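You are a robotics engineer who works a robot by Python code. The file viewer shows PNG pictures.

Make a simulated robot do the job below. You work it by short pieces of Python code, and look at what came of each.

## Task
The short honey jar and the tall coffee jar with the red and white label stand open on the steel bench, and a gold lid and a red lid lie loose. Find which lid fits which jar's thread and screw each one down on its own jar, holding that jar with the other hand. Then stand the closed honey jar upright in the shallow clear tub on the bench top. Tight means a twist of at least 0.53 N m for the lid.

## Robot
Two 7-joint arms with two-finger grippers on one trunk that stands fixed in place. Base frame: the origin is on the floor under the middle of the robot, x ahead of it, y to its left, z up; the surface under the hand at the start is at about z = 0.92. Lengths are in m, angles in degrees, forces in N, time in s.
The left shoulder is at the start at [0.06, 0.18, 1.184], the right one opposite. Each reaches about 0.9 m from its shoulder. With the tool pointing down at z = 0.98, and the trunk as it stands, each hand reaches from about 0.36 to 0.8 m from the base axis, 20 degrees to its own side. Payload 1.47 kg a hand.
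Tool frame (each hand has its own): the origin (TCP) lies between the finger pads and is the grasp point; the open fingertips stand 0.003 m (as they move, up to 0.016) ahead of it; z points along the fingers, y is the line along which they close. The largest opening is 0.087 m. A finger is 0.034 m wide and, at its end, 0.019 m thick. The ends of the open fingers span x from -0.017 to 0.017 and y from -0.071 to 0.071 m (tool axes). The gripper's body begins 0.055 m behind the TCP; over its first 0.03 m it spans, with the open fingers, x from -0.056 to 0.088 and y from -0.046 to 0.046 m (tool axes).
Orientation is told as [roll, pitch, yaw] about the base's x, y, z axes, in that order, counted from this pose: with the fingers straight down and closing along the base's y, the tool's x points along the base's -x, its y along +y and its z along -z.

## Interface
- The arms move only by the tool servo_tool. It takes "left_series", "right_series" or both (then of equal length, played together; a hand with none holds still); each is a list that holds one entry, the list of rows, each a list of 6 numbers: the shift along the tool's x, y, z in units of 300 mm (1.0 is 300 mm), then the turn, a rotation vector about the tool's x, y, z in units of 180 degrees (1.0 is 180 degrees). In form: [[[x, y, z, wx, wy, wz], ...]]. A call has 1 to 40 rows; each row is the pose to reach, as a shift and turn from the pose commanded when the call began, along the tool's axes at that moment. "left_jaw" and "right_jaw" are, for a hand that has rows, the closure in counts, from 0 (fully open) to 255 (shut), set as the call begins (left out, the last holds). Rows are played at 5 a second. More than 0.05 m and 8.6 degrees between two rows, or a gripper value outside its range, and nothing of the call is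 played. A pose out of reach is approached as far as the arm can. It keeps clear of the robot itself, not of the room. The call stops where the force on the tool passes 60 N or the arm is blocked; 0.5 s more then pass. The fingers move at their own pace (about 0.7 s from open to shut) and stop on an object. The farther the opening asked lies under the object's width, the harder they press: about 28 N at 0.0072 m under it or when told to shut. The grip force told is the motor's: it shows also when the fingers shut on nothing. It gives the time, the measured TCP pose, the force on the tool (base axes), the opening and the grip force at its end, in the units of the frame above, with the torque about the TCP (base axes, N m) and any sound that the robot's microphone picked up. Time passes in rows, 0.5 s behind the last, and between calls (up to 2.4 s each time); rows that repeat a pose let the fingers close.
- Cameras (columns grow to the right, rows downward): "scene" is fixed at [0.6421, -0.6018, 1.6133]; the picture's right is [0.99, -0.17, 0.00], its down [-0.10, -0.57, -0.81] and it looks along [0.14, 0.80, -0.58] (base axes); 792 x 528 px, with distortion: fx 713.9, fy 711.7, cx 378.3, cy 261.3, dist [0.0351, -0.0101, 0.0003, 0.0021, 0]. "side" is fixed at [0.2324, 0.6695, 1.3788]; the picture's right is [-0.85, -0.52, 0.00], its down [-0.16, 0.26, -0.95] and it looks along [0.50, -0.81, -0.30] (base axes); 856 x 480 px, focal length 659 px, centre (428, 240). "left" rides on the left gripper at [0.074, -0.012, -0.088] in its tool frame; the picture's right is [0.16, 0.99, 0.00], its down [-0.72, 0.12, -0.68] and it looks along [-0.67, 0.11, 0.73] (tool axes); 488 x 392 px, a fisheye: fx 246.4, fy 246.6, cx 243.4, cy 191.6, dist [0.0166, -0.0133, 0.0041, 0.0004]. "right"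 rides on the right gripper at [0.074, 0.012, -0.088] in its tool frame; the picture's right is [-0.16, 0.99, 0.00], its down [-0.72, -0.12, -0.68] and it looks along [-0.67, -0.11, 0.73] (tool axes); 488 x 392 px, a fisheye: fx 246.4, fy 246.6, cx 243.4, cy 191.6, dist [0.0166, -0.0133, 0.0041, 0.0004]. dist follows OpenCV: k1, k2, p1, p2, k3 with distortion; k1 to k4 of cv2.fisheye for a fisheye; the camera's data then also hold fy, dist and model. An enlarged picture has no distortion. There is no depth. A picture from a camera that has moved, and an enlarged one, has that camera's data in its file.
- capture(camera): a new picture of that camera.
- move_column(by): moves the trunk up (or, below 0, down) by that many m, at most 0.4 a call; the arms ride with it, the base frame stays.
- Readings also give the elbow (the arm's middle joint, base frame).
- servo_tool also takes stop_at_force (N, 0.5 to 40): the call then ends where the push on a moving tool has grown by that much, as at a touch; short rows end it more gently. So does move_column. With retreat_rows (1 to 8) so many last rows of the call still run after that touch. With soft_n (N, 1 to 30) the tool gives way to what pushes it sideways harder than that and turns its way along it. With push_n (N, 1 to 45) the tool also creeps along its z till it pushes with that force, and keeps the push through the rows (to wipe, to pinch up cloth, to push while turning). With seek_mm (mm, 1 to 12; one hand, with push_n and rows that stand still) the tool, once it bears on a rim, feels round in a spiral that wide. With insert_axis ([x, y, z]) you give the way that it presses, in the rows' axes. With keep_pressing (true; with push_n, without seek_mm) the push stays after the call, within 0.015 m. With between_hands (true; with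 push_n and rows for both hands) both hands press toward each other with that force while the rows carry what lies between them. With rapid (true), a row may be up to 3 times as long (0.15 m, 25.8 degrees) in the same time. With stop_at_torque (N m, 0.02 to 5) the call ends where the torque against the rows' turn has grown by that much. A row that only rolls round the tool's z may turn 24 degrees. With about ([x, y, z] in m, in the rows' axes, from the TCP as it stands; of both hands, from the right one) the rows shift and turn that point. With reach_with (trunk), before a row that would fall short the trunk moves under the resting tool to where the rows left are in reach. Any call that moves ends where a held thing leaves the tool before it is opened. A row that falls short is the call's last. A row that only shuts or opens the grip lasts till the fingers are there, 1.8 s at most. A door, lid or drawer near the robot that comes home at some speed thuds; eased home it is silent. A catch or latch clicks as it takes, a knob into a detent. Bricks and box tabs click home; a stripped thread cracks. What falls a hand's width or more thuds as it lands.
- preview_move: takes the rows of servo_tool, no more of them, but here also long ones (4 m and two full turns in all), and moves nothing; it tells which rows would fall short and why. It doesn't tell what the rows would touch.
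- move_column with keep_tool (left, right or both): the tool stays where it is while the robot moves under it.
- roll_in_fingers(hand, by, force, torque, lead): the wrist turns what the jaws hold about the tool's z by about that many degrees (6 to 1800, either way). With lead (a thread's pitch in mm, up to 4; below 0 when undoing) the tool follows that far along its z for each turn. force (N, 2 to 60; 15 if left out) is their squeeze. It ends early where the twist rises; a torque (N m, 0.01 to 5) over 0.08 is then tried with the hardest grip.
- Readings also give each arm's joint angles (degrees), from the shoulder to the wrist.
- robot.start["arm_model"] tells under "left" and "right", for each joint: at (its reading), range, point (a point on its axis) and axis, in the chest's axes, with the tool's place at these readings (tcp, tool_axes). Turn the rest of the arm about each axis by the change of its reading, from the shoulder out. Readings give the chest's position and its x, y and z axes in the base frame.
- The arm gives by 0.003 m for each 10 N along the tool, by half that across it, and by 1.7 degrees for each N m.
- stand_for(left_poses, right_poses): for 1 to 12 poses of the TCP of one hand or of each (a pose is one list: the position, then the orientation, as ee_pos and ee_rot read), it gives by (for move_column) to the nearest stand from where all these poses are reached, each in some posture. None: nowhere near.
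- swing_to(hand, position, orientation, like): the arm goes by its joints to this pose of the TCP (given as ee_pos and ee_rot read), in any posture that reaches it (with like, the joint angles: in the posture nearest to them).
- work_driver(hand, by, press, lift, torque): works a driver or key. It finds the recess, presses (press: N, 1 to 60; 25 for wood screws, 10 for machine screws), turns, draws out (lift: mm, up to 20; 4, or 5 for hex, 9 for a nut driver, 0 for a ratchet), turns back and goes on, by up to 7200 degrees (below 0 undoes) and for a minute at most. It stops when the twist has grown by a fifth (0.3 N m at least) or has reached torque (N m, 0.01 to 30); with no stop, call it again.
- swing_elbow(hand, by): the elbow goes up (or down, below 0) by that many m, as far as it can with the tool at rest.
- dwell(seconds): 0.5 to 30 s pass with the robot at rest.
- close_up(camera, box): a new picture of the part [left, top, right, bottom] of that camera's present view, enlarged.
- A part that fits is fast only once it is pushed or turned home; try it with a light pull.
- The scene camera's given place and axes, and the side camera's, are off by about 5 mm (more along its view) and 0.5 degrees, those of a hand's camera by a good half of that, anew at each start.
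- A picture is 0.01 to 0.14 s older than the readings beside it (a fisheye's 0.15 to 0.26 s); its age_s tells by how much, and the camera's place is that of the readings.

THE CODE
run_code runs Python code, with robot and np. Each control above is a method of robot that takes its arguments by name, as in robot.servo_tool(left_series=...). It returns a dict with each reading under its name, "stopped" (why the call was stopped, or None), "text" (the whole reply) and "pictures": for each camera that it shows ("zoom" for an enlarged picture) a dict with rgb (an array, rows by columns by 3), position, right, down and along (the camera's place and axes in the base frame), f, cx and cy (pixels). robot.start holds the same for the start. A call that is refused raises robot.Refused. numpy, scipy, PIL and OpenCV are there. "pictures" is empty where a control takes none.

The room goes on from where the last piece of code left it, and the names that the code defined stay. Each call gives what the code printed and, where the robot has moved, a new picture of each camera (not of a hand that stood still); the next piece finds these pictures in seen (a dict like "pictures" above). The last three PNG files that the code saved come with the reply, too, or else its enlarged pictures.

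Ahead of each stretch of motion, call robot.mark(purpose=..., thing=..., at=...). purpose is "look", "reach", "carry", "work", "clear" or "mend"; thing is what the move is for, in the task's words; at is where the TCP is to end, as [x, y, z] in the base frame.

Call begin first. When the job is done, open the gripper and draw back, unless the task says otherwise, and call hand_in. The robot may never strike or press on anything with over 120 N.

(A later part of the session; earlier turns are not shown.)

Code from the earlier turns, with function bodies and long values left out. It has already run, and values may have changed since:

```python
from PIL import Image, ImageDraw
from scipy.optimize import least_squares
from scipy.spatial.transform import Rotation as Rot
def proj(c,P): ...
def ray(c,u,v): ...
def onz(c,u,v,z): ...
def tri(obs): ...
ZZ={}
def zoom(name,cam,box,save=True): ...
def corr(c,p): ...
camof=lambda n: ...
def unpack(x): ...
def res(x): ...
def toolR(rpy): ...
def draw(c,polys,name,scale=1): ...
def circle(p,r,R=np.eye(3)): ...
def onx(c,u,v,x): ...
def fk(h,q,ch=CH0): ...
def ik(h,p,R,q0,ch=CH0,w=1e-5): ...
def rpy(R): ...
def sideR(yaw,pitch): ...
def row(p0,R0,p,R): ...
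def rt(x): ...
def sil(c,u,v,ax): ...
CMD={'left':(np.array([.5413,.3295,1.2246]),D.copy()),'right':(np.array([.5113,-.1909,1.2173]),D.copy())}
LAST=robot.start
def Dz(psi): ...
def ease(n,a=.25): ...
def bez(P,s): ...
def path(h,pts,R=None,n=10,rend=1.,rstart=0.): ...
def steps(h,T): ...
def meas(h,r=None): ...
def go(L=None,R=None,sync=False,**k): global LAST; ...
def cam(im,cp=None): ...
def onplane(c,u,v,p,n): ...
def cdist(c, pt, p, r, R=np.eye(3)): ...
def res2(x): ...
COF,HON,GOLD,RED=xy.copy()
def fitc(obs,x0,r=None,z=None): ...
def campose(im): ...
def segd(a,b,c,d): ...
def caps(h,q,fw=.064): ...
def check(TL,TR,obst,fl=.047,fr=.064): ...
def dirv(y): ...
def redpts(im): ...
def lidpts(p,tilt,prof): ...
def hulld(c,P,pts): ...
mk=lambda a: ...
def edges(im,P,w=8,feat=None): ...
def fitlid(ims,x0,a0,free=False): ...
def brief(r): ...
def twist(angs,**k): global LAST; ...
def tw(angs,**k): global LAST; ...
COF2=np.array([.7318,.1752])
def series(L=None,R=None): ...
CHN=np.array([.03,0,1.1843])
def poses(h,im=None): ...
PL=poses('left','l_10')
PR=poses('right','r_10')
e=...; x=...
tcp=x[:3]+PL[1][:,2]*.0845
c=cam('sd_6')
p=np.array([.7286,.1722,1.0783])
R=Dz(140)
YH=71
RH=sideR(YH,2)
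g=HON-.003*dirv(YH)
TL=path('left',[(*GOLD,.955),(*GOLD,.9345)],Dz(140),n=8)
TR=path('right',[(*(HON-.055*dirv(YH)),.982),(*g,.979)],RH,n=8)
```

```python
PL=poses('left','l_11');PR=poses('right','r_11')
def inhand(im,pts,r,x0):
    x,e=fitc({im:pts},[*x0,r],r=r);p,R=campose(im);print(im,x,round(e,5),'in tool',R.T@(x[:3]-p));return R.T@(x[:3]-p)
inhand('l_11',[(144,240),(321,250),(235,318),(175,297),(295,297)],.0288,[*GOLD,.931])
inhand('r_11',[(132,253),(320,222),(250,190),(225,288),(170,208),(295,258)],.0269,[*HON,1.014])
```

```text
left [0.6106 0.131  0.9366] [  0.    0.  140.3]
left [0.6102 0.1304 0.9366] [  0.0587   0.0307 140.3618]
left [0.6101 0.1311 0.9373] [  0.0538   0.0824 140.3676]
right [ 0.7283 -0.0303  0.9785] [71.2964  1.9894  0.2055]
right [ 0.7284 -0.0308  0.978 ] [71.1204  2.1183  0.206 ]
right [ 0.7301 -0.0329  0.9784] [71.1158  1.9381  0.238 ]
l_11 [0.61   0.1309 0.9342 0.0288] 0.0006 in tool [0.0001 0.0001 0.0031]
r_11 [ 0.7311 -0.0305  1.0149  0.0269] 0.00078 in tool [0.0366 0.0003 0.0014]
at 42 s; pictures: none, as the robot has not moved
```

```python
TL=[(CMD['left'][0]+[0,0,-.0017],CMD['left'][1])]*4
r=go(TL,[CMD['right']]*4,left_jaw=255,right_jaw=255)
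zoom('l_12','left',[110,60,380,280]);zoom('r_12','right',[110,40,380,270]);zoom('sd_12','side',[300,380,480,478]);
```

```text
cmd left [0.6093 0.131  0.9328] [  0.   0. 140.]
cmd right [ 0.7291 -0.0319  0.979 ] [   0.   88. -109.]
time: 42.8
left_ee_pos: [0.6095, 0.1305, 0.9337]
left_ee_rot: [0.0, 0.1, 140.3]
left_wrist_force: [-0.4, 1.1, 1.7]
left_mean force: [-0.09, -0.02, 2.31]
left_moment: [0.0, 0.01, 0.05]
left_opening: 0.0529
left_grip_force: 28.7
left_joint angles: [-24.3, 60.6, -33.0, 88.2, 13.5, 38.7, 135.6]
left_elbow: [0.3723, 0.121, 1.3677]
right_ee_pos: [0.7285, -0.0302, 0.9788]
right_ee_rot: [6.0, 87.9, -102.8]
right_wrist_force: [0.2, 0.1, 3.1]
right_mean force: [0.06, -0.35, 1.75]
right_moment: [0.02, 0.02, 0.02]
right_opening: 0.0675
right_grip_force: 25.0
right_joint angles: [21.4, 78.9, 24.0, 61.9, 60.3, 55.0, 42.8]
right_elbow: [0.4066, -0.3044, 1.1789]
left joints allow a turn about the tool's z of: [360.0, -70.0]
right joints allow a turn about the tool's z of: [130.0, -270.0]
trunk travel left (down, up): [-0.184, 0.046]
chest position: [0.0297, -0.0007, 1.1846]
chest axes: [[1.0, 0.0, 0.0003], [0.0, 1.0, 0.0], [-0.0003, 0.0, 1.0]]
at 43 s; pictures: scene, right, left, side, l_12.png, r_12.png, sd_12.png
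```

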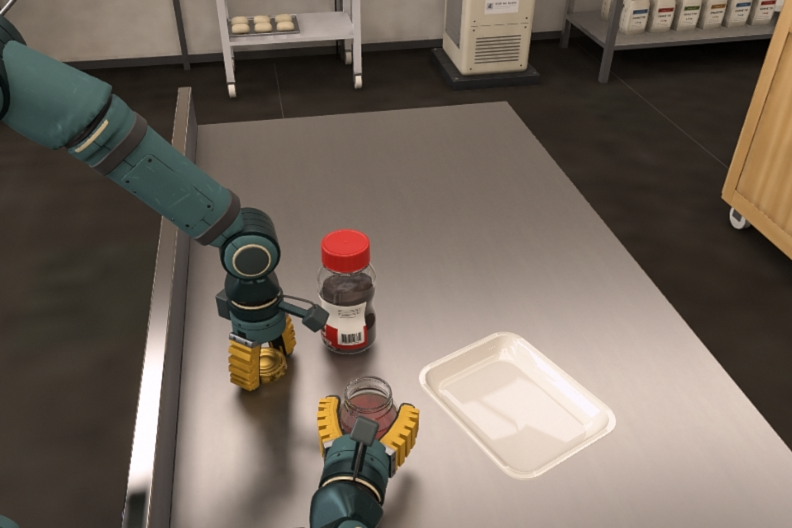

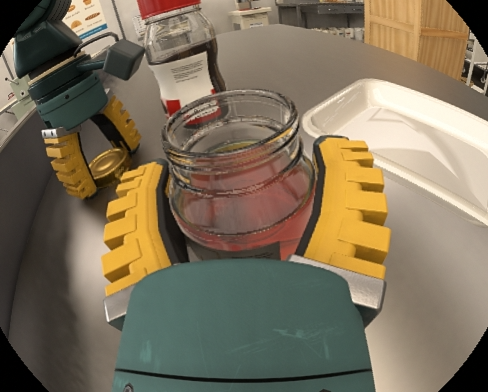

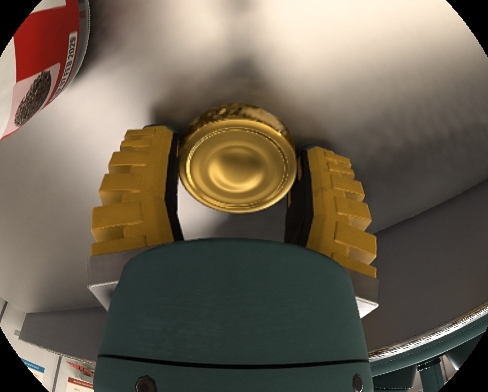

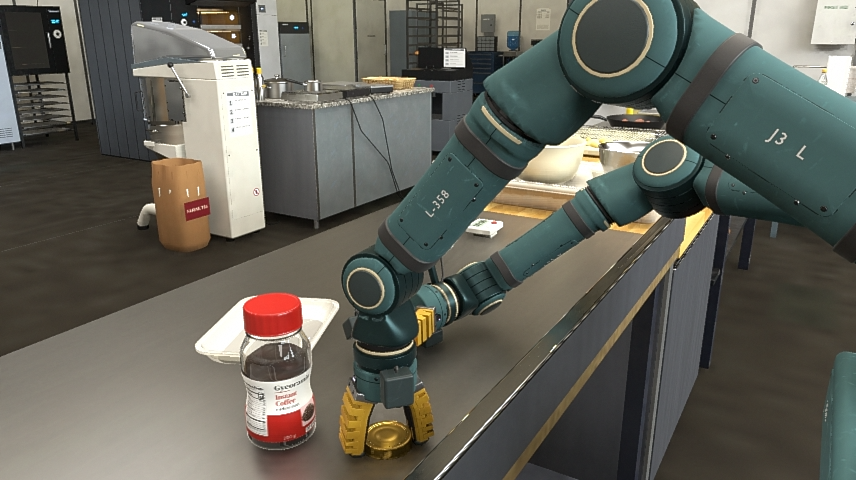

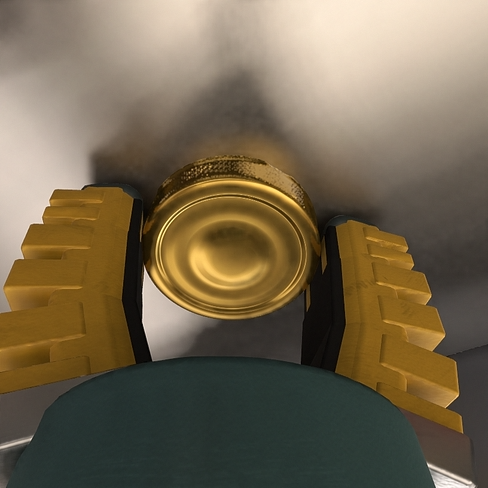

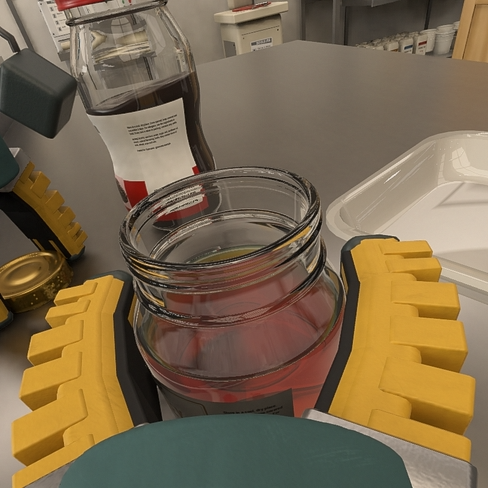

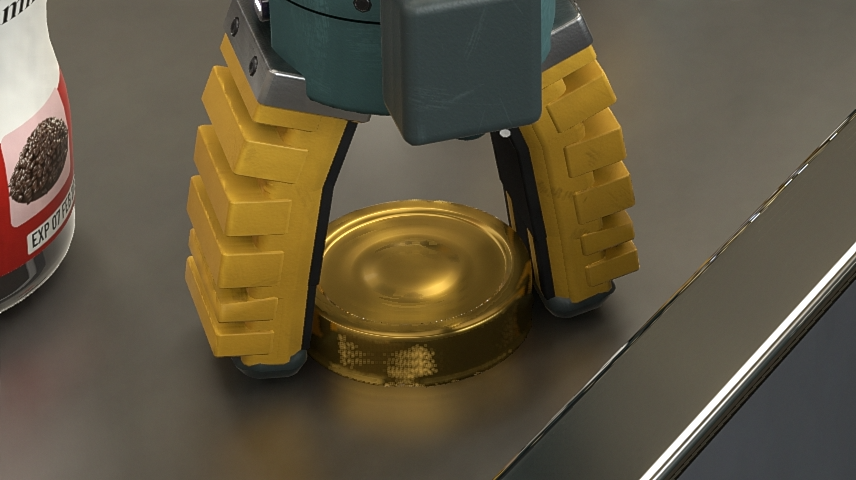

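```python
inhand('r_12',[(120,232),(320,200),(245,167),(220,268),(160,185),(295,238)],.0269,[*HON,1.014])
inhand('l_12',[(143,240),(320,250),(235,320),(173,298),(293,298)],.0288,[*GOLD,.931])
z=zoom('sc_12','scene',[296,368,446,473])
Image.fromarray((z['rgb']*.5+ZZ['sc_hon']['rgb']*.5).astype(np.uint8)).save('blend.png')
zoom('r_12b','right',[145,75,325,215]);
```

```text
r_12 [ 0.7295 -0.0313  1.0146  0.0269] 0.00074 in tool [ 0.0359 -0.0012 -0.    ]
l_12 [0.6096 0.1317 0.9326 0.0288] 0.00069 in tool [-0.0005 -0.0003  0.0028]
at 43 s; pictures: sc_12.png, blend.png, r_12b.png
```

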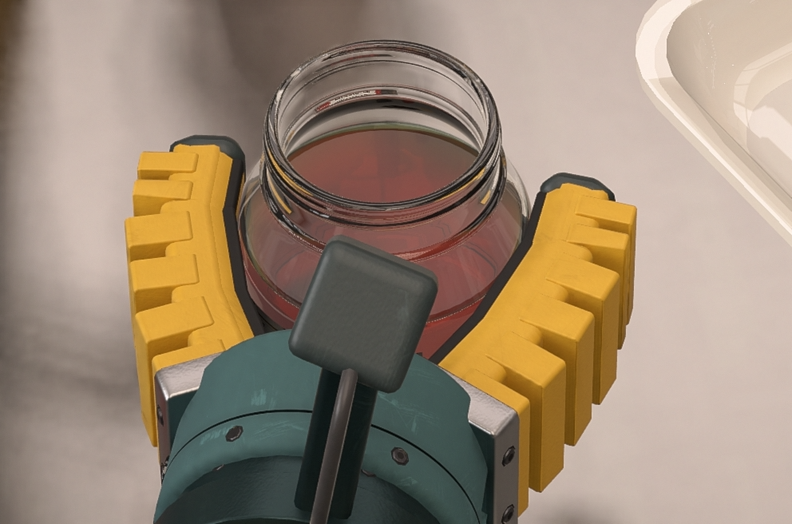

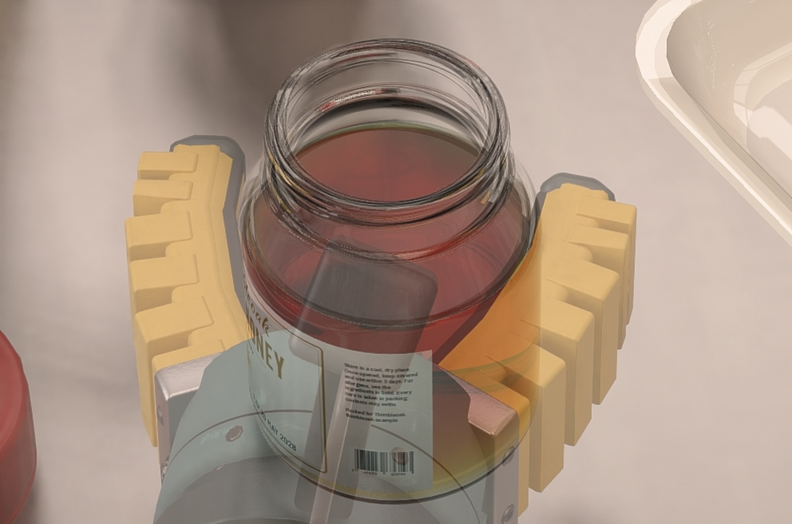

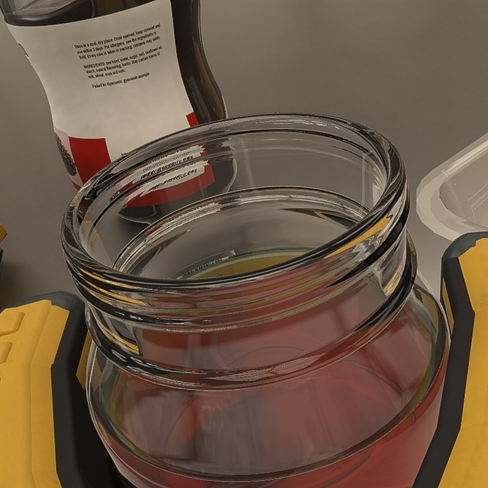

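```python
PR=poses('right');c=cam('sc_12')
xj,e=fitc({'sc_12':[(382,40),(263,130),(501,124),(382,210)]},[*HON,1.0143,.027],z=1.0143);print(xj)
s=least_squares(lambda d:[cdist(c,q,PR[0]-PR[1][:,2]*d[0]+PR[1][:,1]*d[1],.0348,PR[1]) for q in [(205,365),(250,337),(290,329),(420,357),(460,390)]],[.061,0]);print(s.x,s.fun)
apex=PR[0]-PR[1][:,2]*s.x[0]+PR[1][:,0]*.035;print('apex',apex,np.linalg.norm(apex[:2]-xj[:2]))
c=cam('sd_12');p=np.array([.6095,.1308,.9345]);R=Dz(140.3)
print([R.T@(onplane(c,*q,p-.016*R[:,0],R[:,0])-p) for q in [(215,355),(638,268),(280,378),(575,316)]])
J=np.array([.705,-.004]);d=J-xj[:2];pr0=CMD['right'][0]
TR=path('right',[pr0+[0,0,.012],pr0+[*d,.012],pr0+[*d,0]],n=9);TR+=[TR[-1]]*7
TL=path('left',[(*GOLD,1.06),(.64,.07,1.10),(*J,1.10),(*J,1.045)],n=16)
print(steps('left',TL),robot.preview_move(**series(TL,TR))['text'])
check(TL,TR,[(COF2,1.088,.04),(J,1.016,.035)],fl=.043,fr=.048)
for p,_ in TL: print(p,np.linalg.norm(p[:2]-J).round(3))
```

```text
right [ 0.7285 -0.0302  0.9788] [71.196   2.0885  0.2195]
right [ 0.7283 -0.0306  0.9776] [71.1535  2.0411  0.0827]
[ 0.7281 -0.0291  1.0143  0.0269]
[ 0.0625 -0.0003] [ 0.0002 -0.0001 -0.0001 -0.0002  0.0003]
apex [ 0.7086 -0.0883  1.0154] 0.06226607485579515
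[array([-0.016 , -0.0527,  0.0047]), array([-0.016 ,  0.0522,  0.0046]), array([-0.016 , -0.0375,  0.0146]), array([-0.016 ,  0.036 ,  0.0145])]
(np.float64(0.02164109542002489), np.float64(2.363136149528192e-32)) every row is in reach
0 arms 67 L [36. 36. 65.] R [142. -26.  29.] [21. 79. 24. 62. 60. 55. 43.] 0.0 0.0
1 arms 69 L [36. 41. 65.] R [141. -26.  32.] [22. 78. 24. 63. 61. 54. 43.] 0.0 0.0
2 arms 74 L [35. 49. 67.] R [138. -24.  33.] [22. 77. 25. 65. 61. 54. 42.] 0.0 0.0
3 arms 82 L [34. 61. 68.] R [135. -22.  33.] [22. 77. 25. 66. 62. 53. 41.] 0.0 0.0
4 arms 86 L [32. 73. 72.] R [132. -19.  32.] [22. 77. 25. 68. 62. 52. 40.] 0.0 0.0
5 arms 78 L [29. 85. 77.] R [130. -15.  30.] [22. 77. 26. 69. 62. 51. 39.] 0.0 0.0
6 arms 73 L [28. 85. 87.] R [127. -11.  27.] [22. 77. 26. 70. 63. 51. 38.] 0.0 0.0
7 arms 72 L [ 27.  79. 100.] R [126.  -9.  24.] [22. 77. 26. 70. 63. 50. 37.] 0.0 0.0
8 arms 72 L [ 31.  72. 114.] R [126.  -9.  23.] [22. 77. 26. 70. 63. 50. 37.] 0.0 0.0
9 arms 71 L [ 39.  65. 128.] R [126.  -9.  23.] [22. 77. 26. 70. 63. 50. 37.] 0.0 0.0
10 arms 65 L [ 50.  57. 141.] R [126.  -9.  23.] [22. 77. 26. 70. 63. 50. 37.] 0.0 0.0
11 arms 45 L [ 63.  48. 153.] R [126.  -9.  23.] [22. 77. 26. 70. 63. 50. 37.] 0.0 0.0
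12 arms 27 L [ 75.  38. 161.] R [126.  -9.  23.] [22. 77. 26. 70. 63. 50. 37.] 0.0 0.0
13 arms 15 L [ 84.  27. 165.] R [126.  -9.  23.] [22. 77. 26. 70. 63. 50. 37.] 0.0 0.0
14 arms 14 L [ 86.  17. 164.] R [126.  -9.  23.] [22. 77. 26. 70. 63. 50. 37.] 0.0 0.0
15 arms 14 L [ 86.  14. 164.] R [126.  -9.  23.] [22. 77. 26. 70. 63. 50. 37.] 0.0 0.0
[0.6093 0.131  0.937 ] 0.165
[0.6095 0.1307 0.949 ] 0.165
[0.6103 0.1292 0.9668] 0.163
[0.6121 0.1259 0.9876] 0.16
[0.6152 0.1204 1.0083] 0.153
[0.62   0.1124 1.0278] 0.144
[0.6266 0.1018 1.0455] 0.132
[0.6351 0.0887 1.0604] 0.116
[0.6453 0.0736 1.072 ] 0.098
[0.657  0.0571 1.0797] 0.078
[0.6697 0.04   1.0831] 0.056
[0.6829 0.0229 1.0815] 0.035
[0.6951 0.0078 1.0737] 0.015
[ 0.7027 -0.0013  1.0605] 0.004
[ 0.7049 -0.0038  1.0492] 0.0
[ 0.705 -0.004  1.045] 0.0
at 43 s; pictures: scene, side
```

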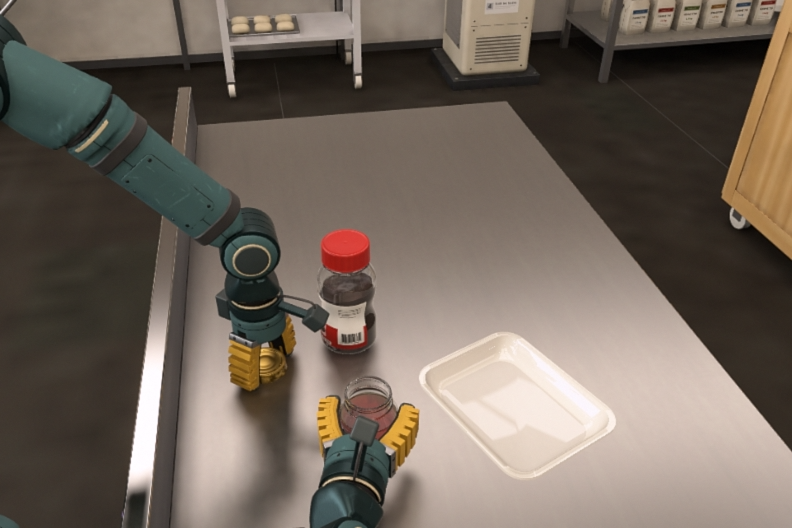

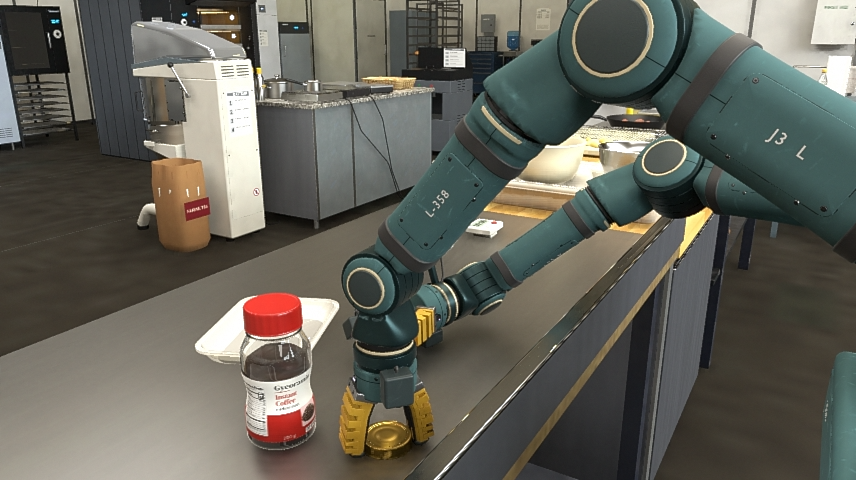

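```python
robot.mark(purpose='carry',thing='gold lid to the honey jar',at=[*J,1.045])
r=go(TL,TR)
zoom('sd_13','side',[315,255,465,340]);zoom('sc_13','scene',[290,345,395,430]);zoom('r_13','right',[130,10,340,200]);
```

```text
cmd left [ 0.705 -0.004  1.045] [  0.   0. 140.]
cmd right [ 0.7061 -0.0067  0.979 ] [   0.   88. -109.]
time: 46.3
left_ee_pos: [0.7056, -0.0052, 1.0464]
left_ee_rot: [0.0, 0.0, 140.3]
left_wrist_force: [-0.5, 0.3, 0.2]
left_moment: [0.0, 0.0, 0.02]
left_opening: 0.0529
left_grip_force: 28.5
left_joint angles: [-28.3, 72.5, -33.2, 45.7, 12.9, 71.3, 151.0]
left_elbow: [0.3822, 0.0651, 1.3106]
right_ee_pos: [0.7061, -0.0056, 0.9781]
right_ee_rot: [5.8, 88.0, -103.1]
right_wrist_force: [-0.8, -0.5, 1.1]
right_moment: [-0.01, -0.02, 0.0]
right_opening: 0.068
right_grip_force: 24.7
right_joint angles: [22.4, 77.3, 26.4, 70.1, 62.9, 50.2, 36.7]
right_elbow: [0.4032, -0.3096, 1.1876]
left joints allow a turn about the tool's z of: [340.0, -30.0]
right joints allow a turn about the tool's z of: [140.0, -270.0]
trunk travel left (down, up): [-0.184, 0.046]
chest position: [0.0296, -0.0005, 1.1849]
chest axes: [[1.0, 0.0, 0.0], [0.0, 1.0, 0.0], [0.0, 0.0, 1.0]]
at 46 s; pictures: scene, right, left, side, sd_13.png, sc_13.png, r_13.png
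```

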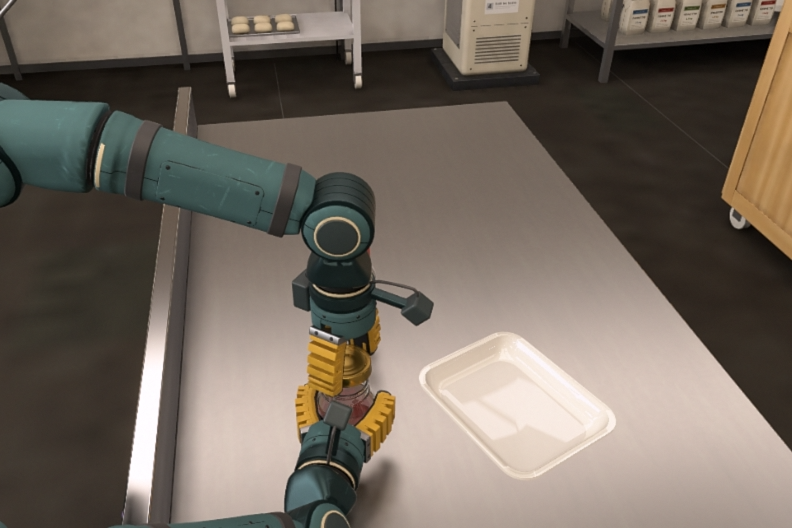

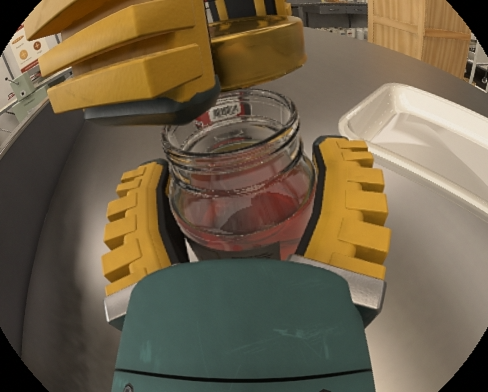

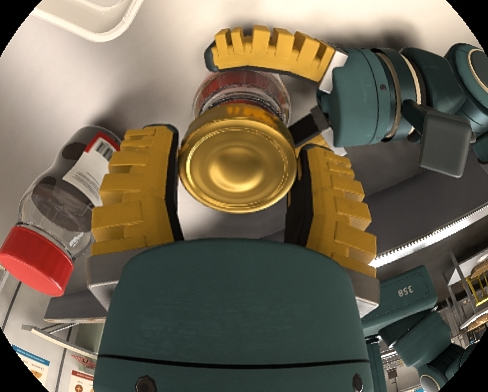

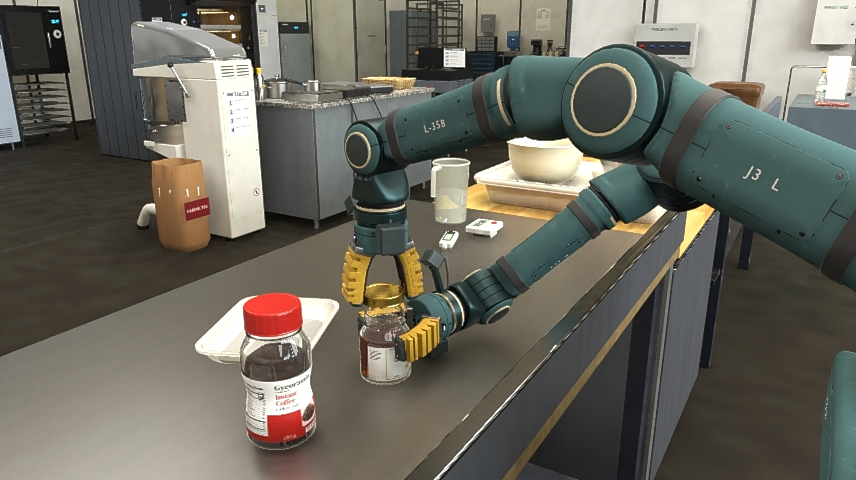

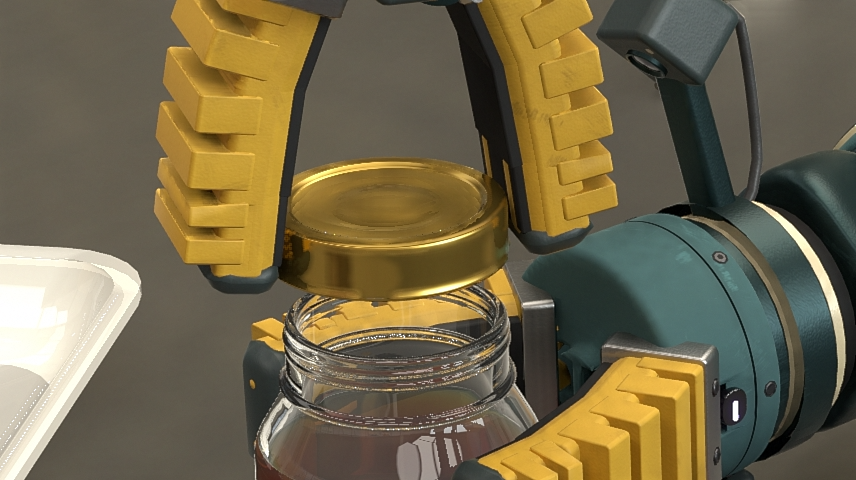

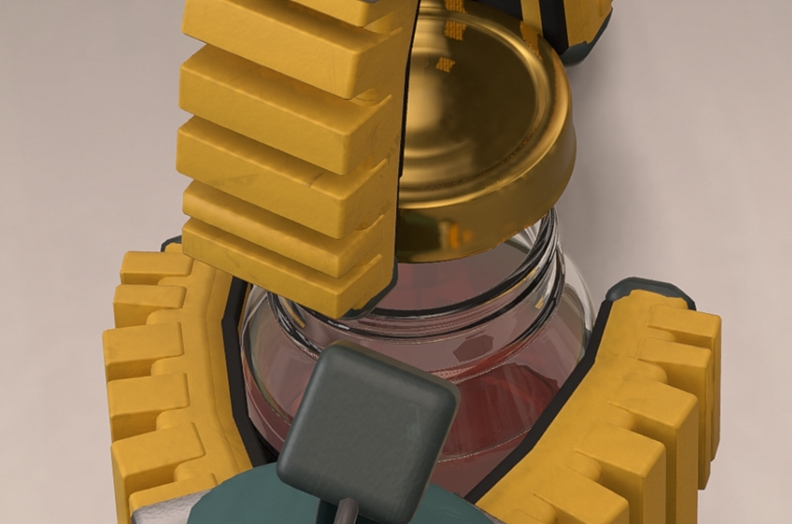

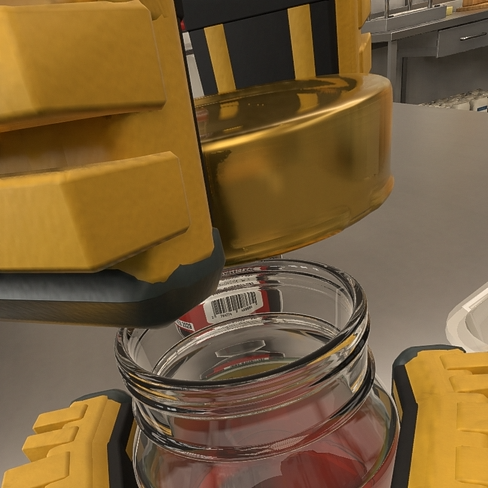

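```python
LB={'sd_13':[(283,279),(320,294),(380,301),(440,292),(490,274),(509,250)],'sc_13':[(405,264),(470,256),(530,226),(568,183),(577,142)]}
RM={'sd_13':[(285,322),(508,312),(400,360),(298,298)],'sc_13':[(420,324),(480,304),(530,266),(556,215)]}
a,e=fitc(LB,[*J,1.029,.0294]);print(a,e);print(fitc(LB,[*J,1.029,.0294],r=.0294))
b,e=fitc(RM,[*J,1.014,.027]);print(b,e);print(fitc(RM,[*J,1.014,.0269],r=.0269))
print(fitc({'r_13':[(228,265),(290,250),(350,224),(385,200),(394,183)]},[*J,1.029,.0294],r=.0294))
print(fitc({'r_13':[(114,348),(368,305),(290,259),(340,272),(240,388)]},[*J,1.014,.0269],r=.0269))
print(fitc({'sd_13':[(280,380),(516,372),(400,428)],'sc_13':[(565,265),(530,336),(470,377)]},[*J,1.0,.0285]))
PL=poses('left');PR=poses('right','r_13')
for n in('sd_13','sc_13'):
    draw(cam(n),[(circle([*b[:2],b[2]],.0269),'cyan'),(circle([*b[:2],a[2]],.0294),'lime'),(circle([*b[:2],a[2]+.0128],.0288),'lime')],n+'o')
zoom('sd_13j','side',[300,300,470,395])
draw(cam('sd_13j'),[(circle([*b[:2],.9205],.0331),'cyan'),(circle([*b[:2],.93],.035),'cyan'),(circle([*b[:2],.975],.035),'cyan')],'sd_13j')
```

```text
[ 0.707  -0.0047  1.0311  0.0291] 0.000342260610603942
(array([ 0.7069, -0.0045,  1.0313,  0.0294]), np.float64(0.00036514480254235047))
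[ 0.7049 -0.0051  1.0148  0.0268] 0.0008798700458650351
(array([ 0.7048, -0.0051,  1.0148,  0.0269]), np.float64(0.0008723972653223256))
(array([ 0.7071, -0.0076,  1.0348,  0.0294]), np.float64(9.271352846944727e-05))
(array([ 0.7062, -0.0061,  1.0131,  0.0269]), np.float64(0.0003066913131437342))
(array([ 0.7046, -0.0045,  0.9988,  0.0286]), np.float64(0.0006001432853802376))
left [ 0.7056 -0.0052  1.0464] [  0.    0.  140.3]
left [ 0.7065 -0.0048  1.0455] [  0.0005   0.0432 140.2703]
right [ 0.7061 -0.0056  0.9781] [71.0965  1.9898  0.2021]
right [ 0.7056 -0.0064  0.9777] [71.0245  2.0533  0.2541]
right [ 0.7073 -0.0074  0.9775] [71.2098  1.9543  0.2266]
at 46 s; pictures: sd_13o.png, sc_13o.png, sd_13j.png
```

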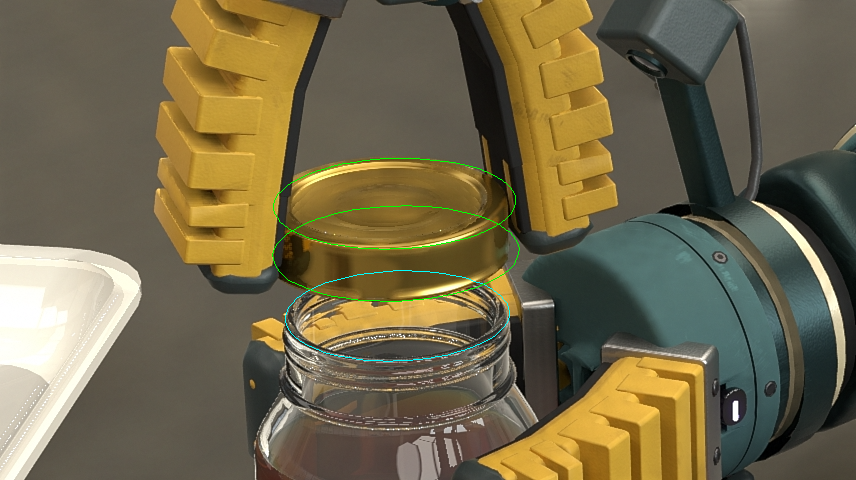

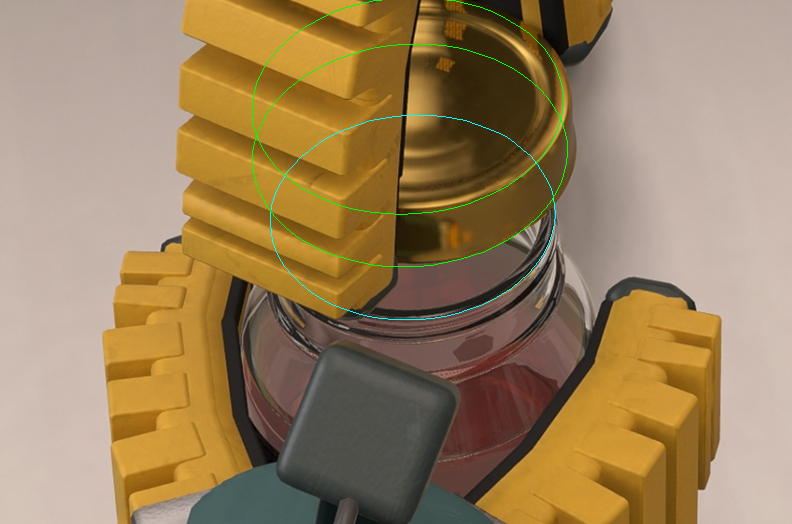

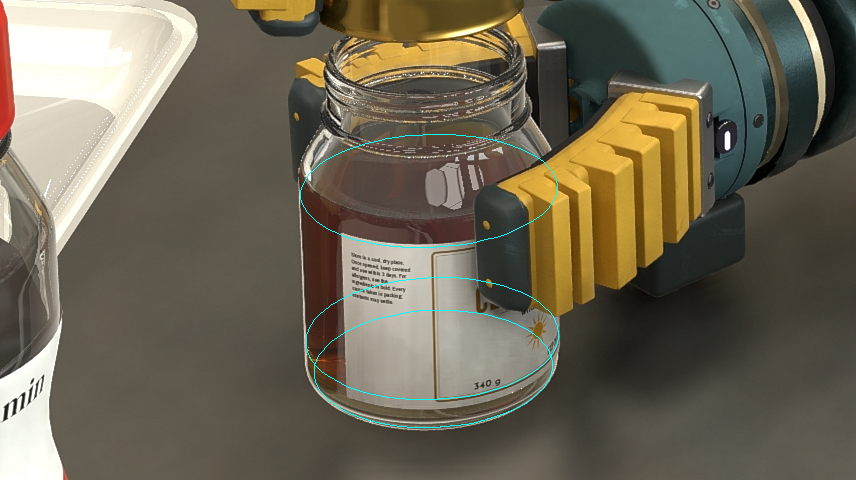

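```python
JC=b[:2].copy();AX=J+[-.0018,-.0003]
robot.mark(purpose='carry',thing='gold lid onto the honey jar',at=[*AX,1.02])
T=[(np.array([*AX,z]),Dz(140)) for z in [1.041,1.036,1.032,1.029,1.027,1.025,1.023,1.021,1.019,1.017,1.015,1.013]]
r=go(T,stop_at_force=4)
zoom('sd_14','side',[315,265,465,350]);zoom('sc_14','scene',[290,345,395,430]);zoom('r_14','right',[130,30,340,220]);
```

```text
cmd left [ 0.7035 -0.0061  1.0303] [  0.    0.  140.3]
time: 48.0
left_ee_pos: [0.7035, -0.0061, 1.0303]
left_ee_rot: [0.0, 0.0, 140.3]
left_wrist_force: [-0.2, -0.2, 0.7]
left_moment: [0.0, 0.0, -0.02]
left_opening: 0.0533
left_grip_force: 29.1
left_joint angles: [-28.4, 73.0, -33.0, 47.4, 13.0, 69.1, 150.9]
left_elbow: [0.3845, 0.0621, 1.3096]
right_ee_pos: [0.706, -0.0057, 0.9781]
right_ee_rot: [5.8, 87.9, -103.2]
right_wrist_force: [-0.2, -0.4, -2.9]
right_moment: [0.03, 0.0, 0.05]
right_opening: 0.068
right_grip_force: 25.7
right_joint angles: [22.4, 77.3, 26.4, 70.2, 62.9, 50.2, 36.7]
right_elbow: [0.4025, -0.3098, 1.1881]
left joints allow a turn about the tool's z of: [350.0, -30.0]
trunk travel left (down, up): [-0.184, 0.046]
chest position: [0.0298, -0.0005, 1.1848]
chest axes: [[1.0, 0.0, -0.0002], [0.0, 1.0, 0.0], [0.0002, 0.0, 1.0]]
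stopped in row 6 (left hand): the force on the tool changed by as much as was asked; the commanded pose now lies on the row's line, as far along as the tool got
at 48 s; pictures: scene, left, side, sd_14.png, sc_14.png, r_14.png
```

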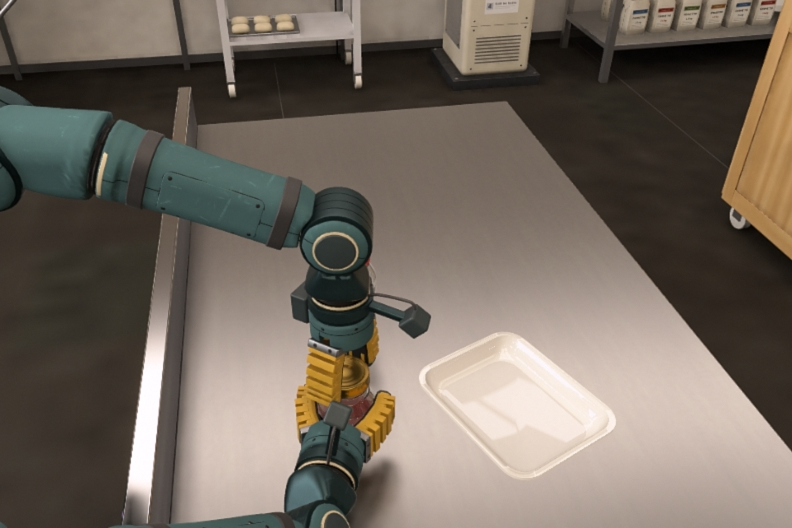

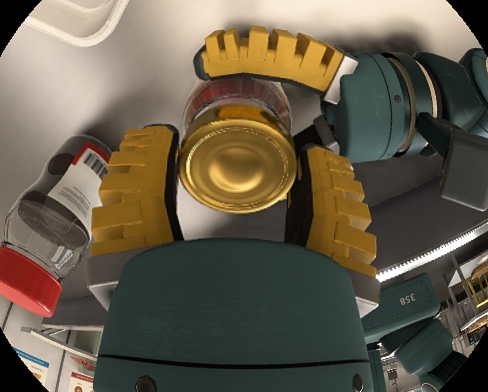

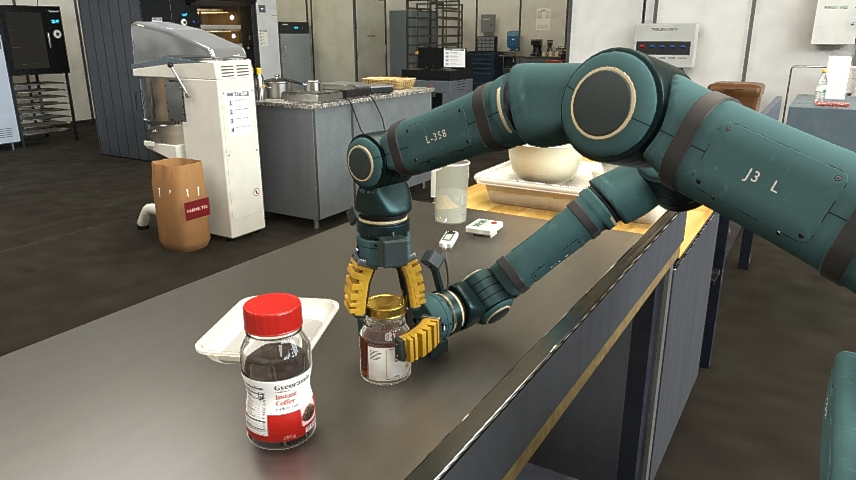

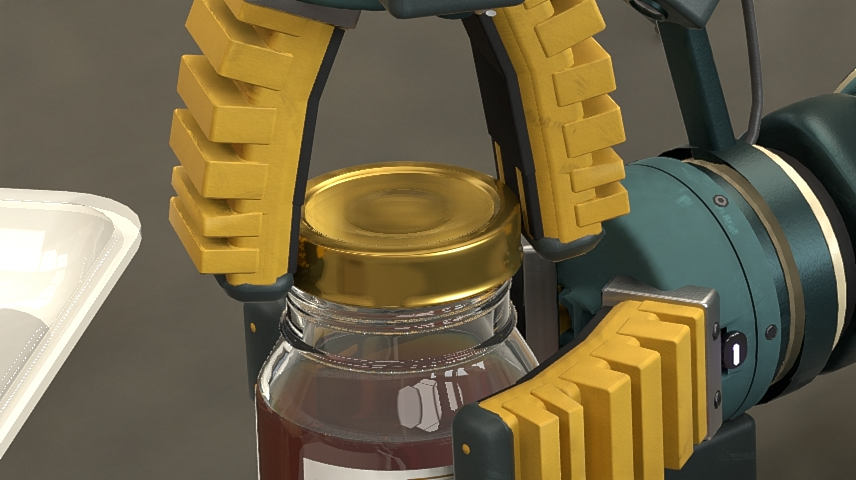

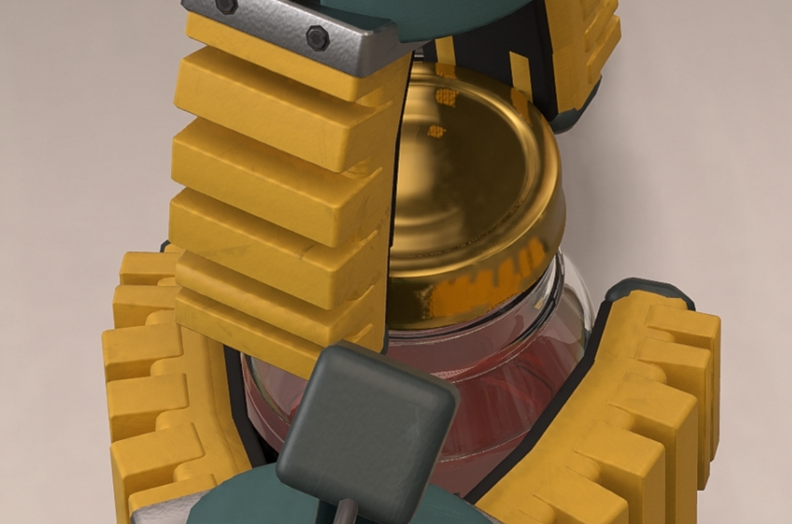

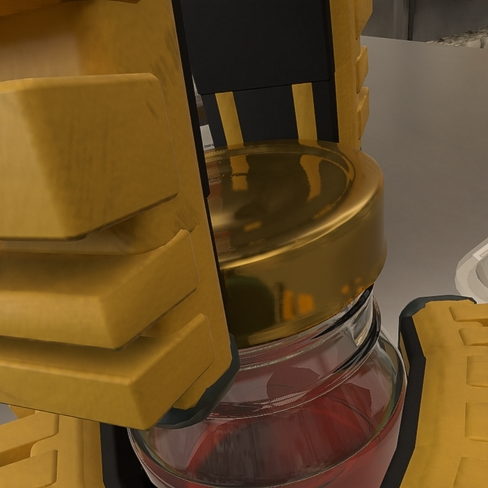

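```python
LB={'sd_14':[(300,289),(340,303),(395,308),(450,299),(500,282),(521,258)],'sc_14':[(392,331),(460,323),(520,293),(556,252),(566,210)]}
a,e=fitc(LB,[*J,1.015,.0294],r=.0294);print(a,e)
print(fitc({'r_14':[(240,346),(300,331),(350,302),(380,272),(387,250)]},[*J,1.015,.0294],r=.0294))
print(fitc({'r_14':[(240,346),(300,331),(350,302),(380,272),(387,250)]},[*J,1.0135,.0294],r=.0294,z=1.0135),campose('r_14')[0])
print(fitc({'sd_14':[(281,324),(517,316),(400,371)],'sc_14':[(565,265),(530,336),(470,377)]},[*J,1.0,.0285]))
zoom('sd_14b','side',[350,288,422,333]);zoom('l_14','left',[160,55,320,225])
for n in('sd_14b','sc_14'):
    draw(cam(n),[(circle([*JC,.999],.0286),'cyan'),(circle([*JC,a[2]],.0294),'lime'),(circle([*JC,a[2]+.0128],.0288),'lime')],n+'o')
```

```text
[ 0.7045 -0.0055  1.0153  0.0294] 0.00045131255056871377
(array([ 0.7056, -0.0073,  1.0146,  0.0294]), np.float64(0.00018616365466891333))
(array([ 0.7064, -0.0058,  1.0135,  0.0294]), np.float64(0.00018772624033694206)) [ 0.7071 -0.0075  0.9775]
(array([ 0.7045, -0.0047,  0.9989,  0.0286]), np.float64(0.0006017447792663349))
at 48 s; pictures: l_14.png, sd_14bo.png, sc_14o.png
```

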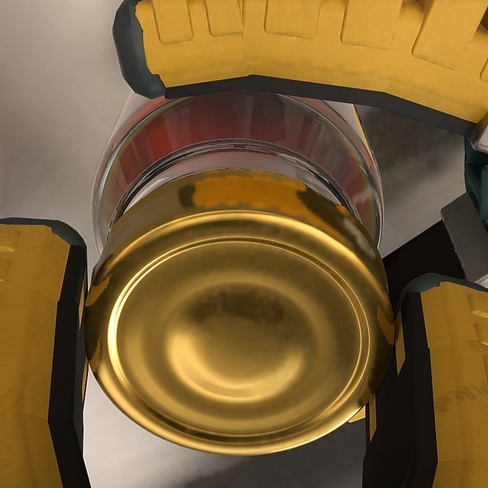

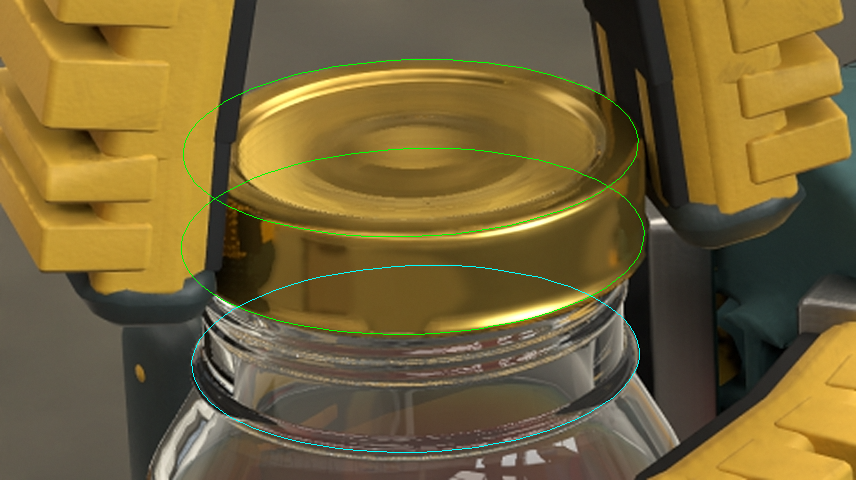

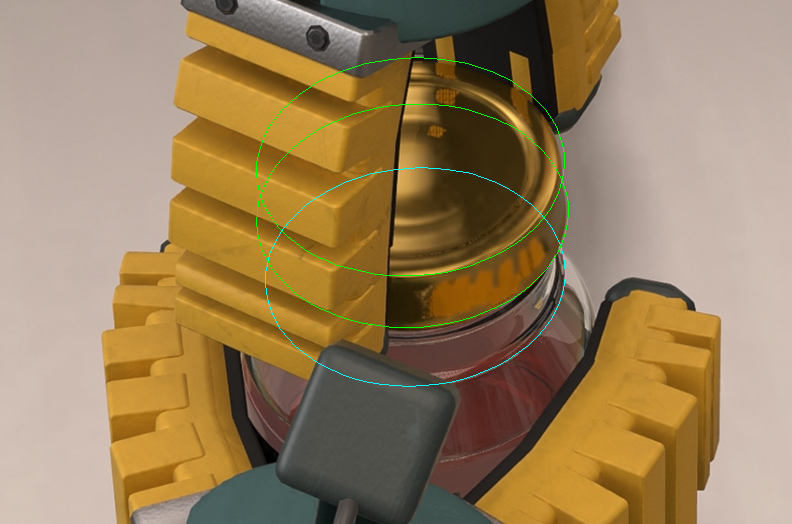

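```python
c=cam('l_14');p,R=campose('l_14')
l=inhand('l_14',[(86,330),(394,335),(240,455),(140,425),(345,422)],.0288,[*J,1.027])
print([sil(c,*q,(p+R@l)[:2]) for q in [(92,205),(384,215)]])
CMD['left']=(np.array([*AX,1.0298]),Dz(140))
AX=AX+[.0006,.0010]
T=[(np.array([*AX,z]),Dz(140)) for z in [1.0302,1.0295,1.028,1.026,1.024,1.022,1.020,1.018,1.016,1.014]]
r=go(T,stop_at_force=5)
zoom('sd_15','side',[315,265,465,350]);zoom('sc_15','scene',[290,345,395,430]);zoom('l_15','left',[160,55,320,225]);
```

```text
l_14 [ 0.704  -0.0055  1.0283  0.0288] 9e-05 in tool [-0.0007 -0.0002  0.0022]
[array([0.0345, 1.0015]), array([0.0329, 1.0002])]
cmd left [ 0.7047 -0.0044  1.0232] [  0.1   0.1 140.1]
time: 50.3
left_ee_pos: [0.7047, -0.0044, 1.0232]
left_ee_rot: [0.1, 0.1, 140.1]
left_wrist_force: [-0.5, 0.0, 0.9]
left_moment: [-0.02, -0.02, 0.01]
left_opening: 0.0533
left_grip_force: 28.7
left_joint angles: [-28.0, 73.6, -32.9, 47.4, 13.1, 68.5, 150.8]
left_elbow: [0.3881, 0.0641, 1.3042]
right_ee_pos: [0.7063, -0.0056, 0.9782]
right_ee_rot: [4.1, 87.9, -104.9]
right_wrist_force: [0.6, 0.3, -4.1]
right_moment: [-0.01, 0.04, 0.03]
right_opening: 0.0674
right_grip_force: 25.7
right_joint angles: [22.4, 77.3, 26.4, 70.1, 62.9, 50.2, 36.8]
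right_elbow: [0.4027, -0.3103, 1.1872]
left joints allow a turn about the tool's z of: [350.0, -30.0]
trunk travel left (down, up): [-0.184, 0.046]
chest position: [0.0298, -0.0005, 1.1848]
chest axes: [[1.0, 0.0, -0.0002], [0.0, 1.0, 0.0], [0.0002, 0.0, 1.0]]
stopped in row 9 (left hand): the force on the tool changed by as much as was asked; the commanded pose now lies on the row's line, as far along as the tool got
at 50 s; pictures: scene, left, side, sd_15.png, sc_15.png, l_15.png
```

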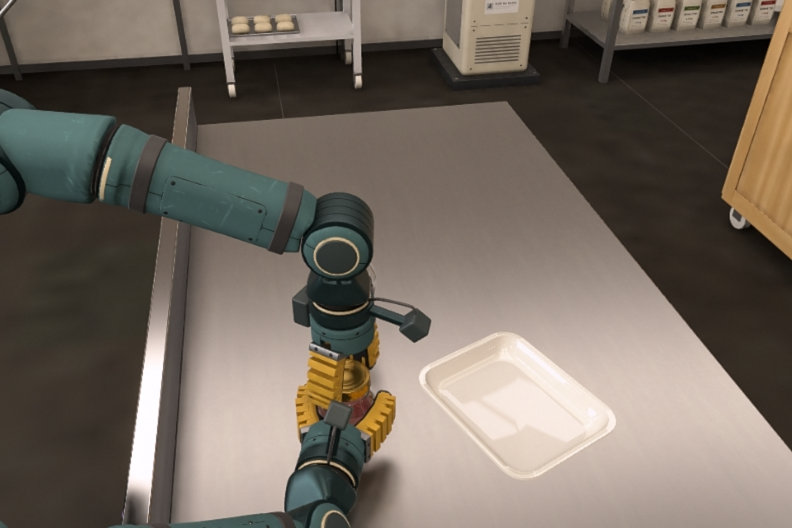

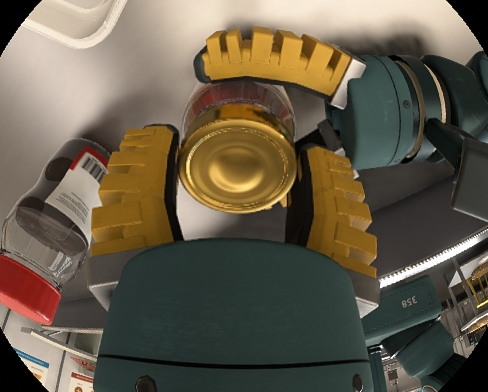

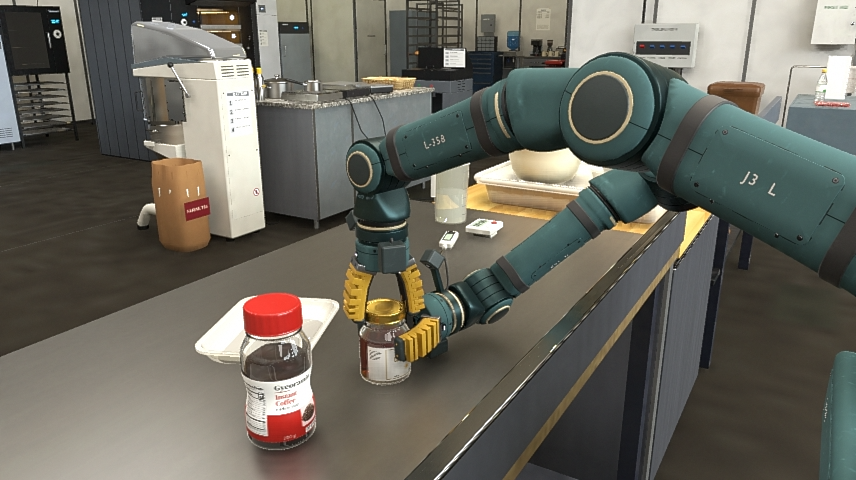

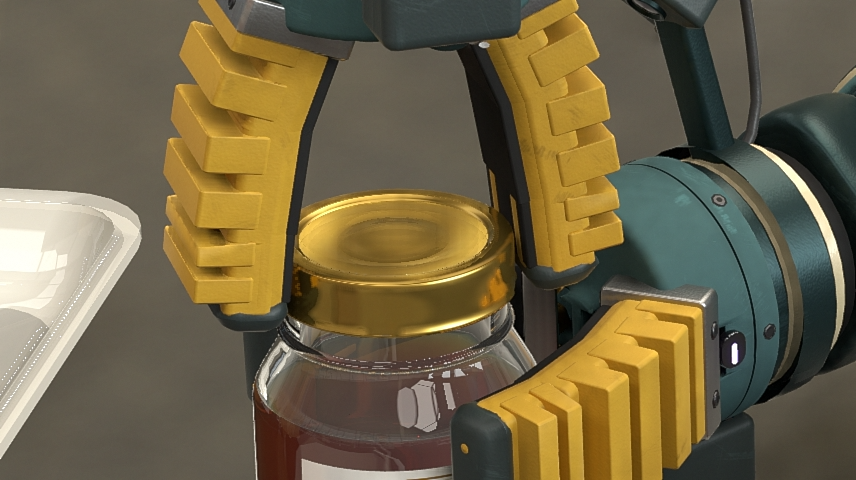

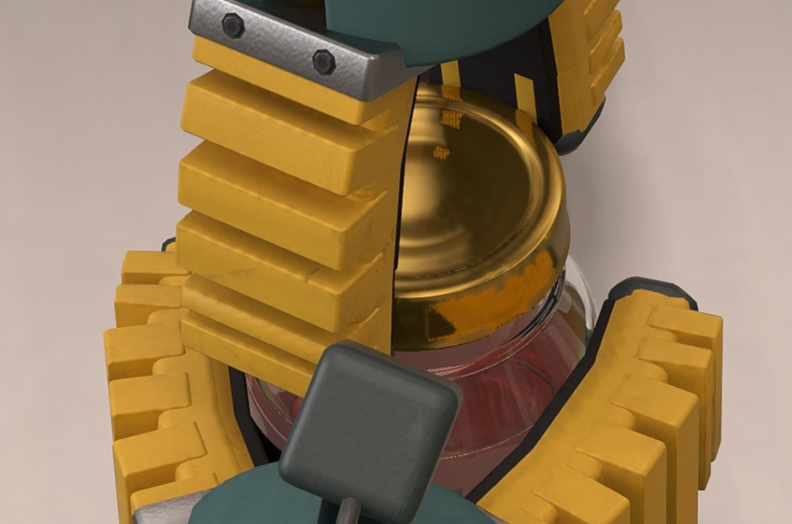

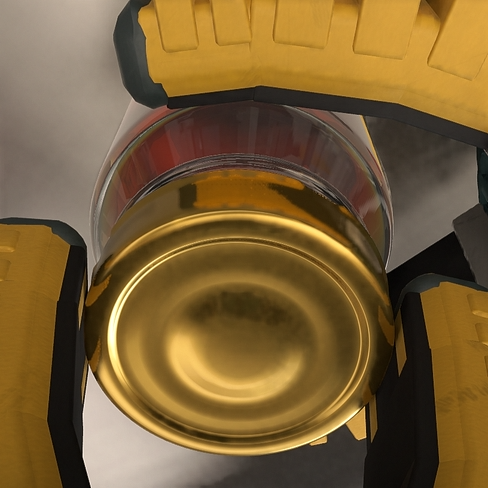

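```python
angs=np.cumsum([5,10]+[15]*13+[12,9,7]+[5]*16)
print(angs[-1],robot.preview_move(left_series=[[[0,0,0,0,0,float(a)/180] for a in angs]])['text'])
robot.mark(purpose='work',thing='screw the gold lid down on the honey jar',at=[*AX,1.019])
r=twist(angs,push_n=5,stop_at_torque=.45)
zoom('sd_16','side',[300,290,470,395]);zoom('sc_16','scene',[290,345,395,430]);zoom('r_16','right',[130,30,340,220]);
```

```text
318 every row is in reach
time: 55.8
left_ee_pos: [0.7053, -0.0046, 1.02]
left_ee_rot: [0.3, 0.1, -120.0]
left_wrist_force: [-0.2, 0.1, 1.4]
left_moment: [-0.03, 0.0, 0.08]
left_opening: 0.0539
left_grip_force: 28.9
left_joint angles: [-11.2, 70.7, 11.9, 47.8, -32.5, 70.8, -91.0]
left_elbow: [0.407, 0.1346, 1.2916]
right_ee_pos: [0.7066, -0.0052, 0.9783]
right_ee_rot: [6.8, 88.2, -102.9]
right_wrist_force: [0.0, -0.5, -5.4]
right_moment: [0.05, 0.0, -0.04]
right_opening: 0.0675
right_grip_force: 24.7
right_joint angles: [22.8, 77.3, 27.0, 70.8, 63.7, 49.3, 35.7]
right_elbow: [0.4002, -0.3129, 1.1861]
left joints allow a turn about the tool's z of: [90.0, -290.0]
trunk travel left (down, up): [-0.184, 0.046]
chest position: [0.0299, -0.0005, 1.1848]
chest axes: [[1.0, 0.0, -0.0003], [0.0, 1.0, 0.0], [0.0003, 0.0, 1.0]]
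stopped in row 24 (left hand): the torque grew by the amount asked; the commanded pose is now the measured one
at 56 s; pictures: scene, left, side, sd_16.png, sc_16.png, r_16.png
```

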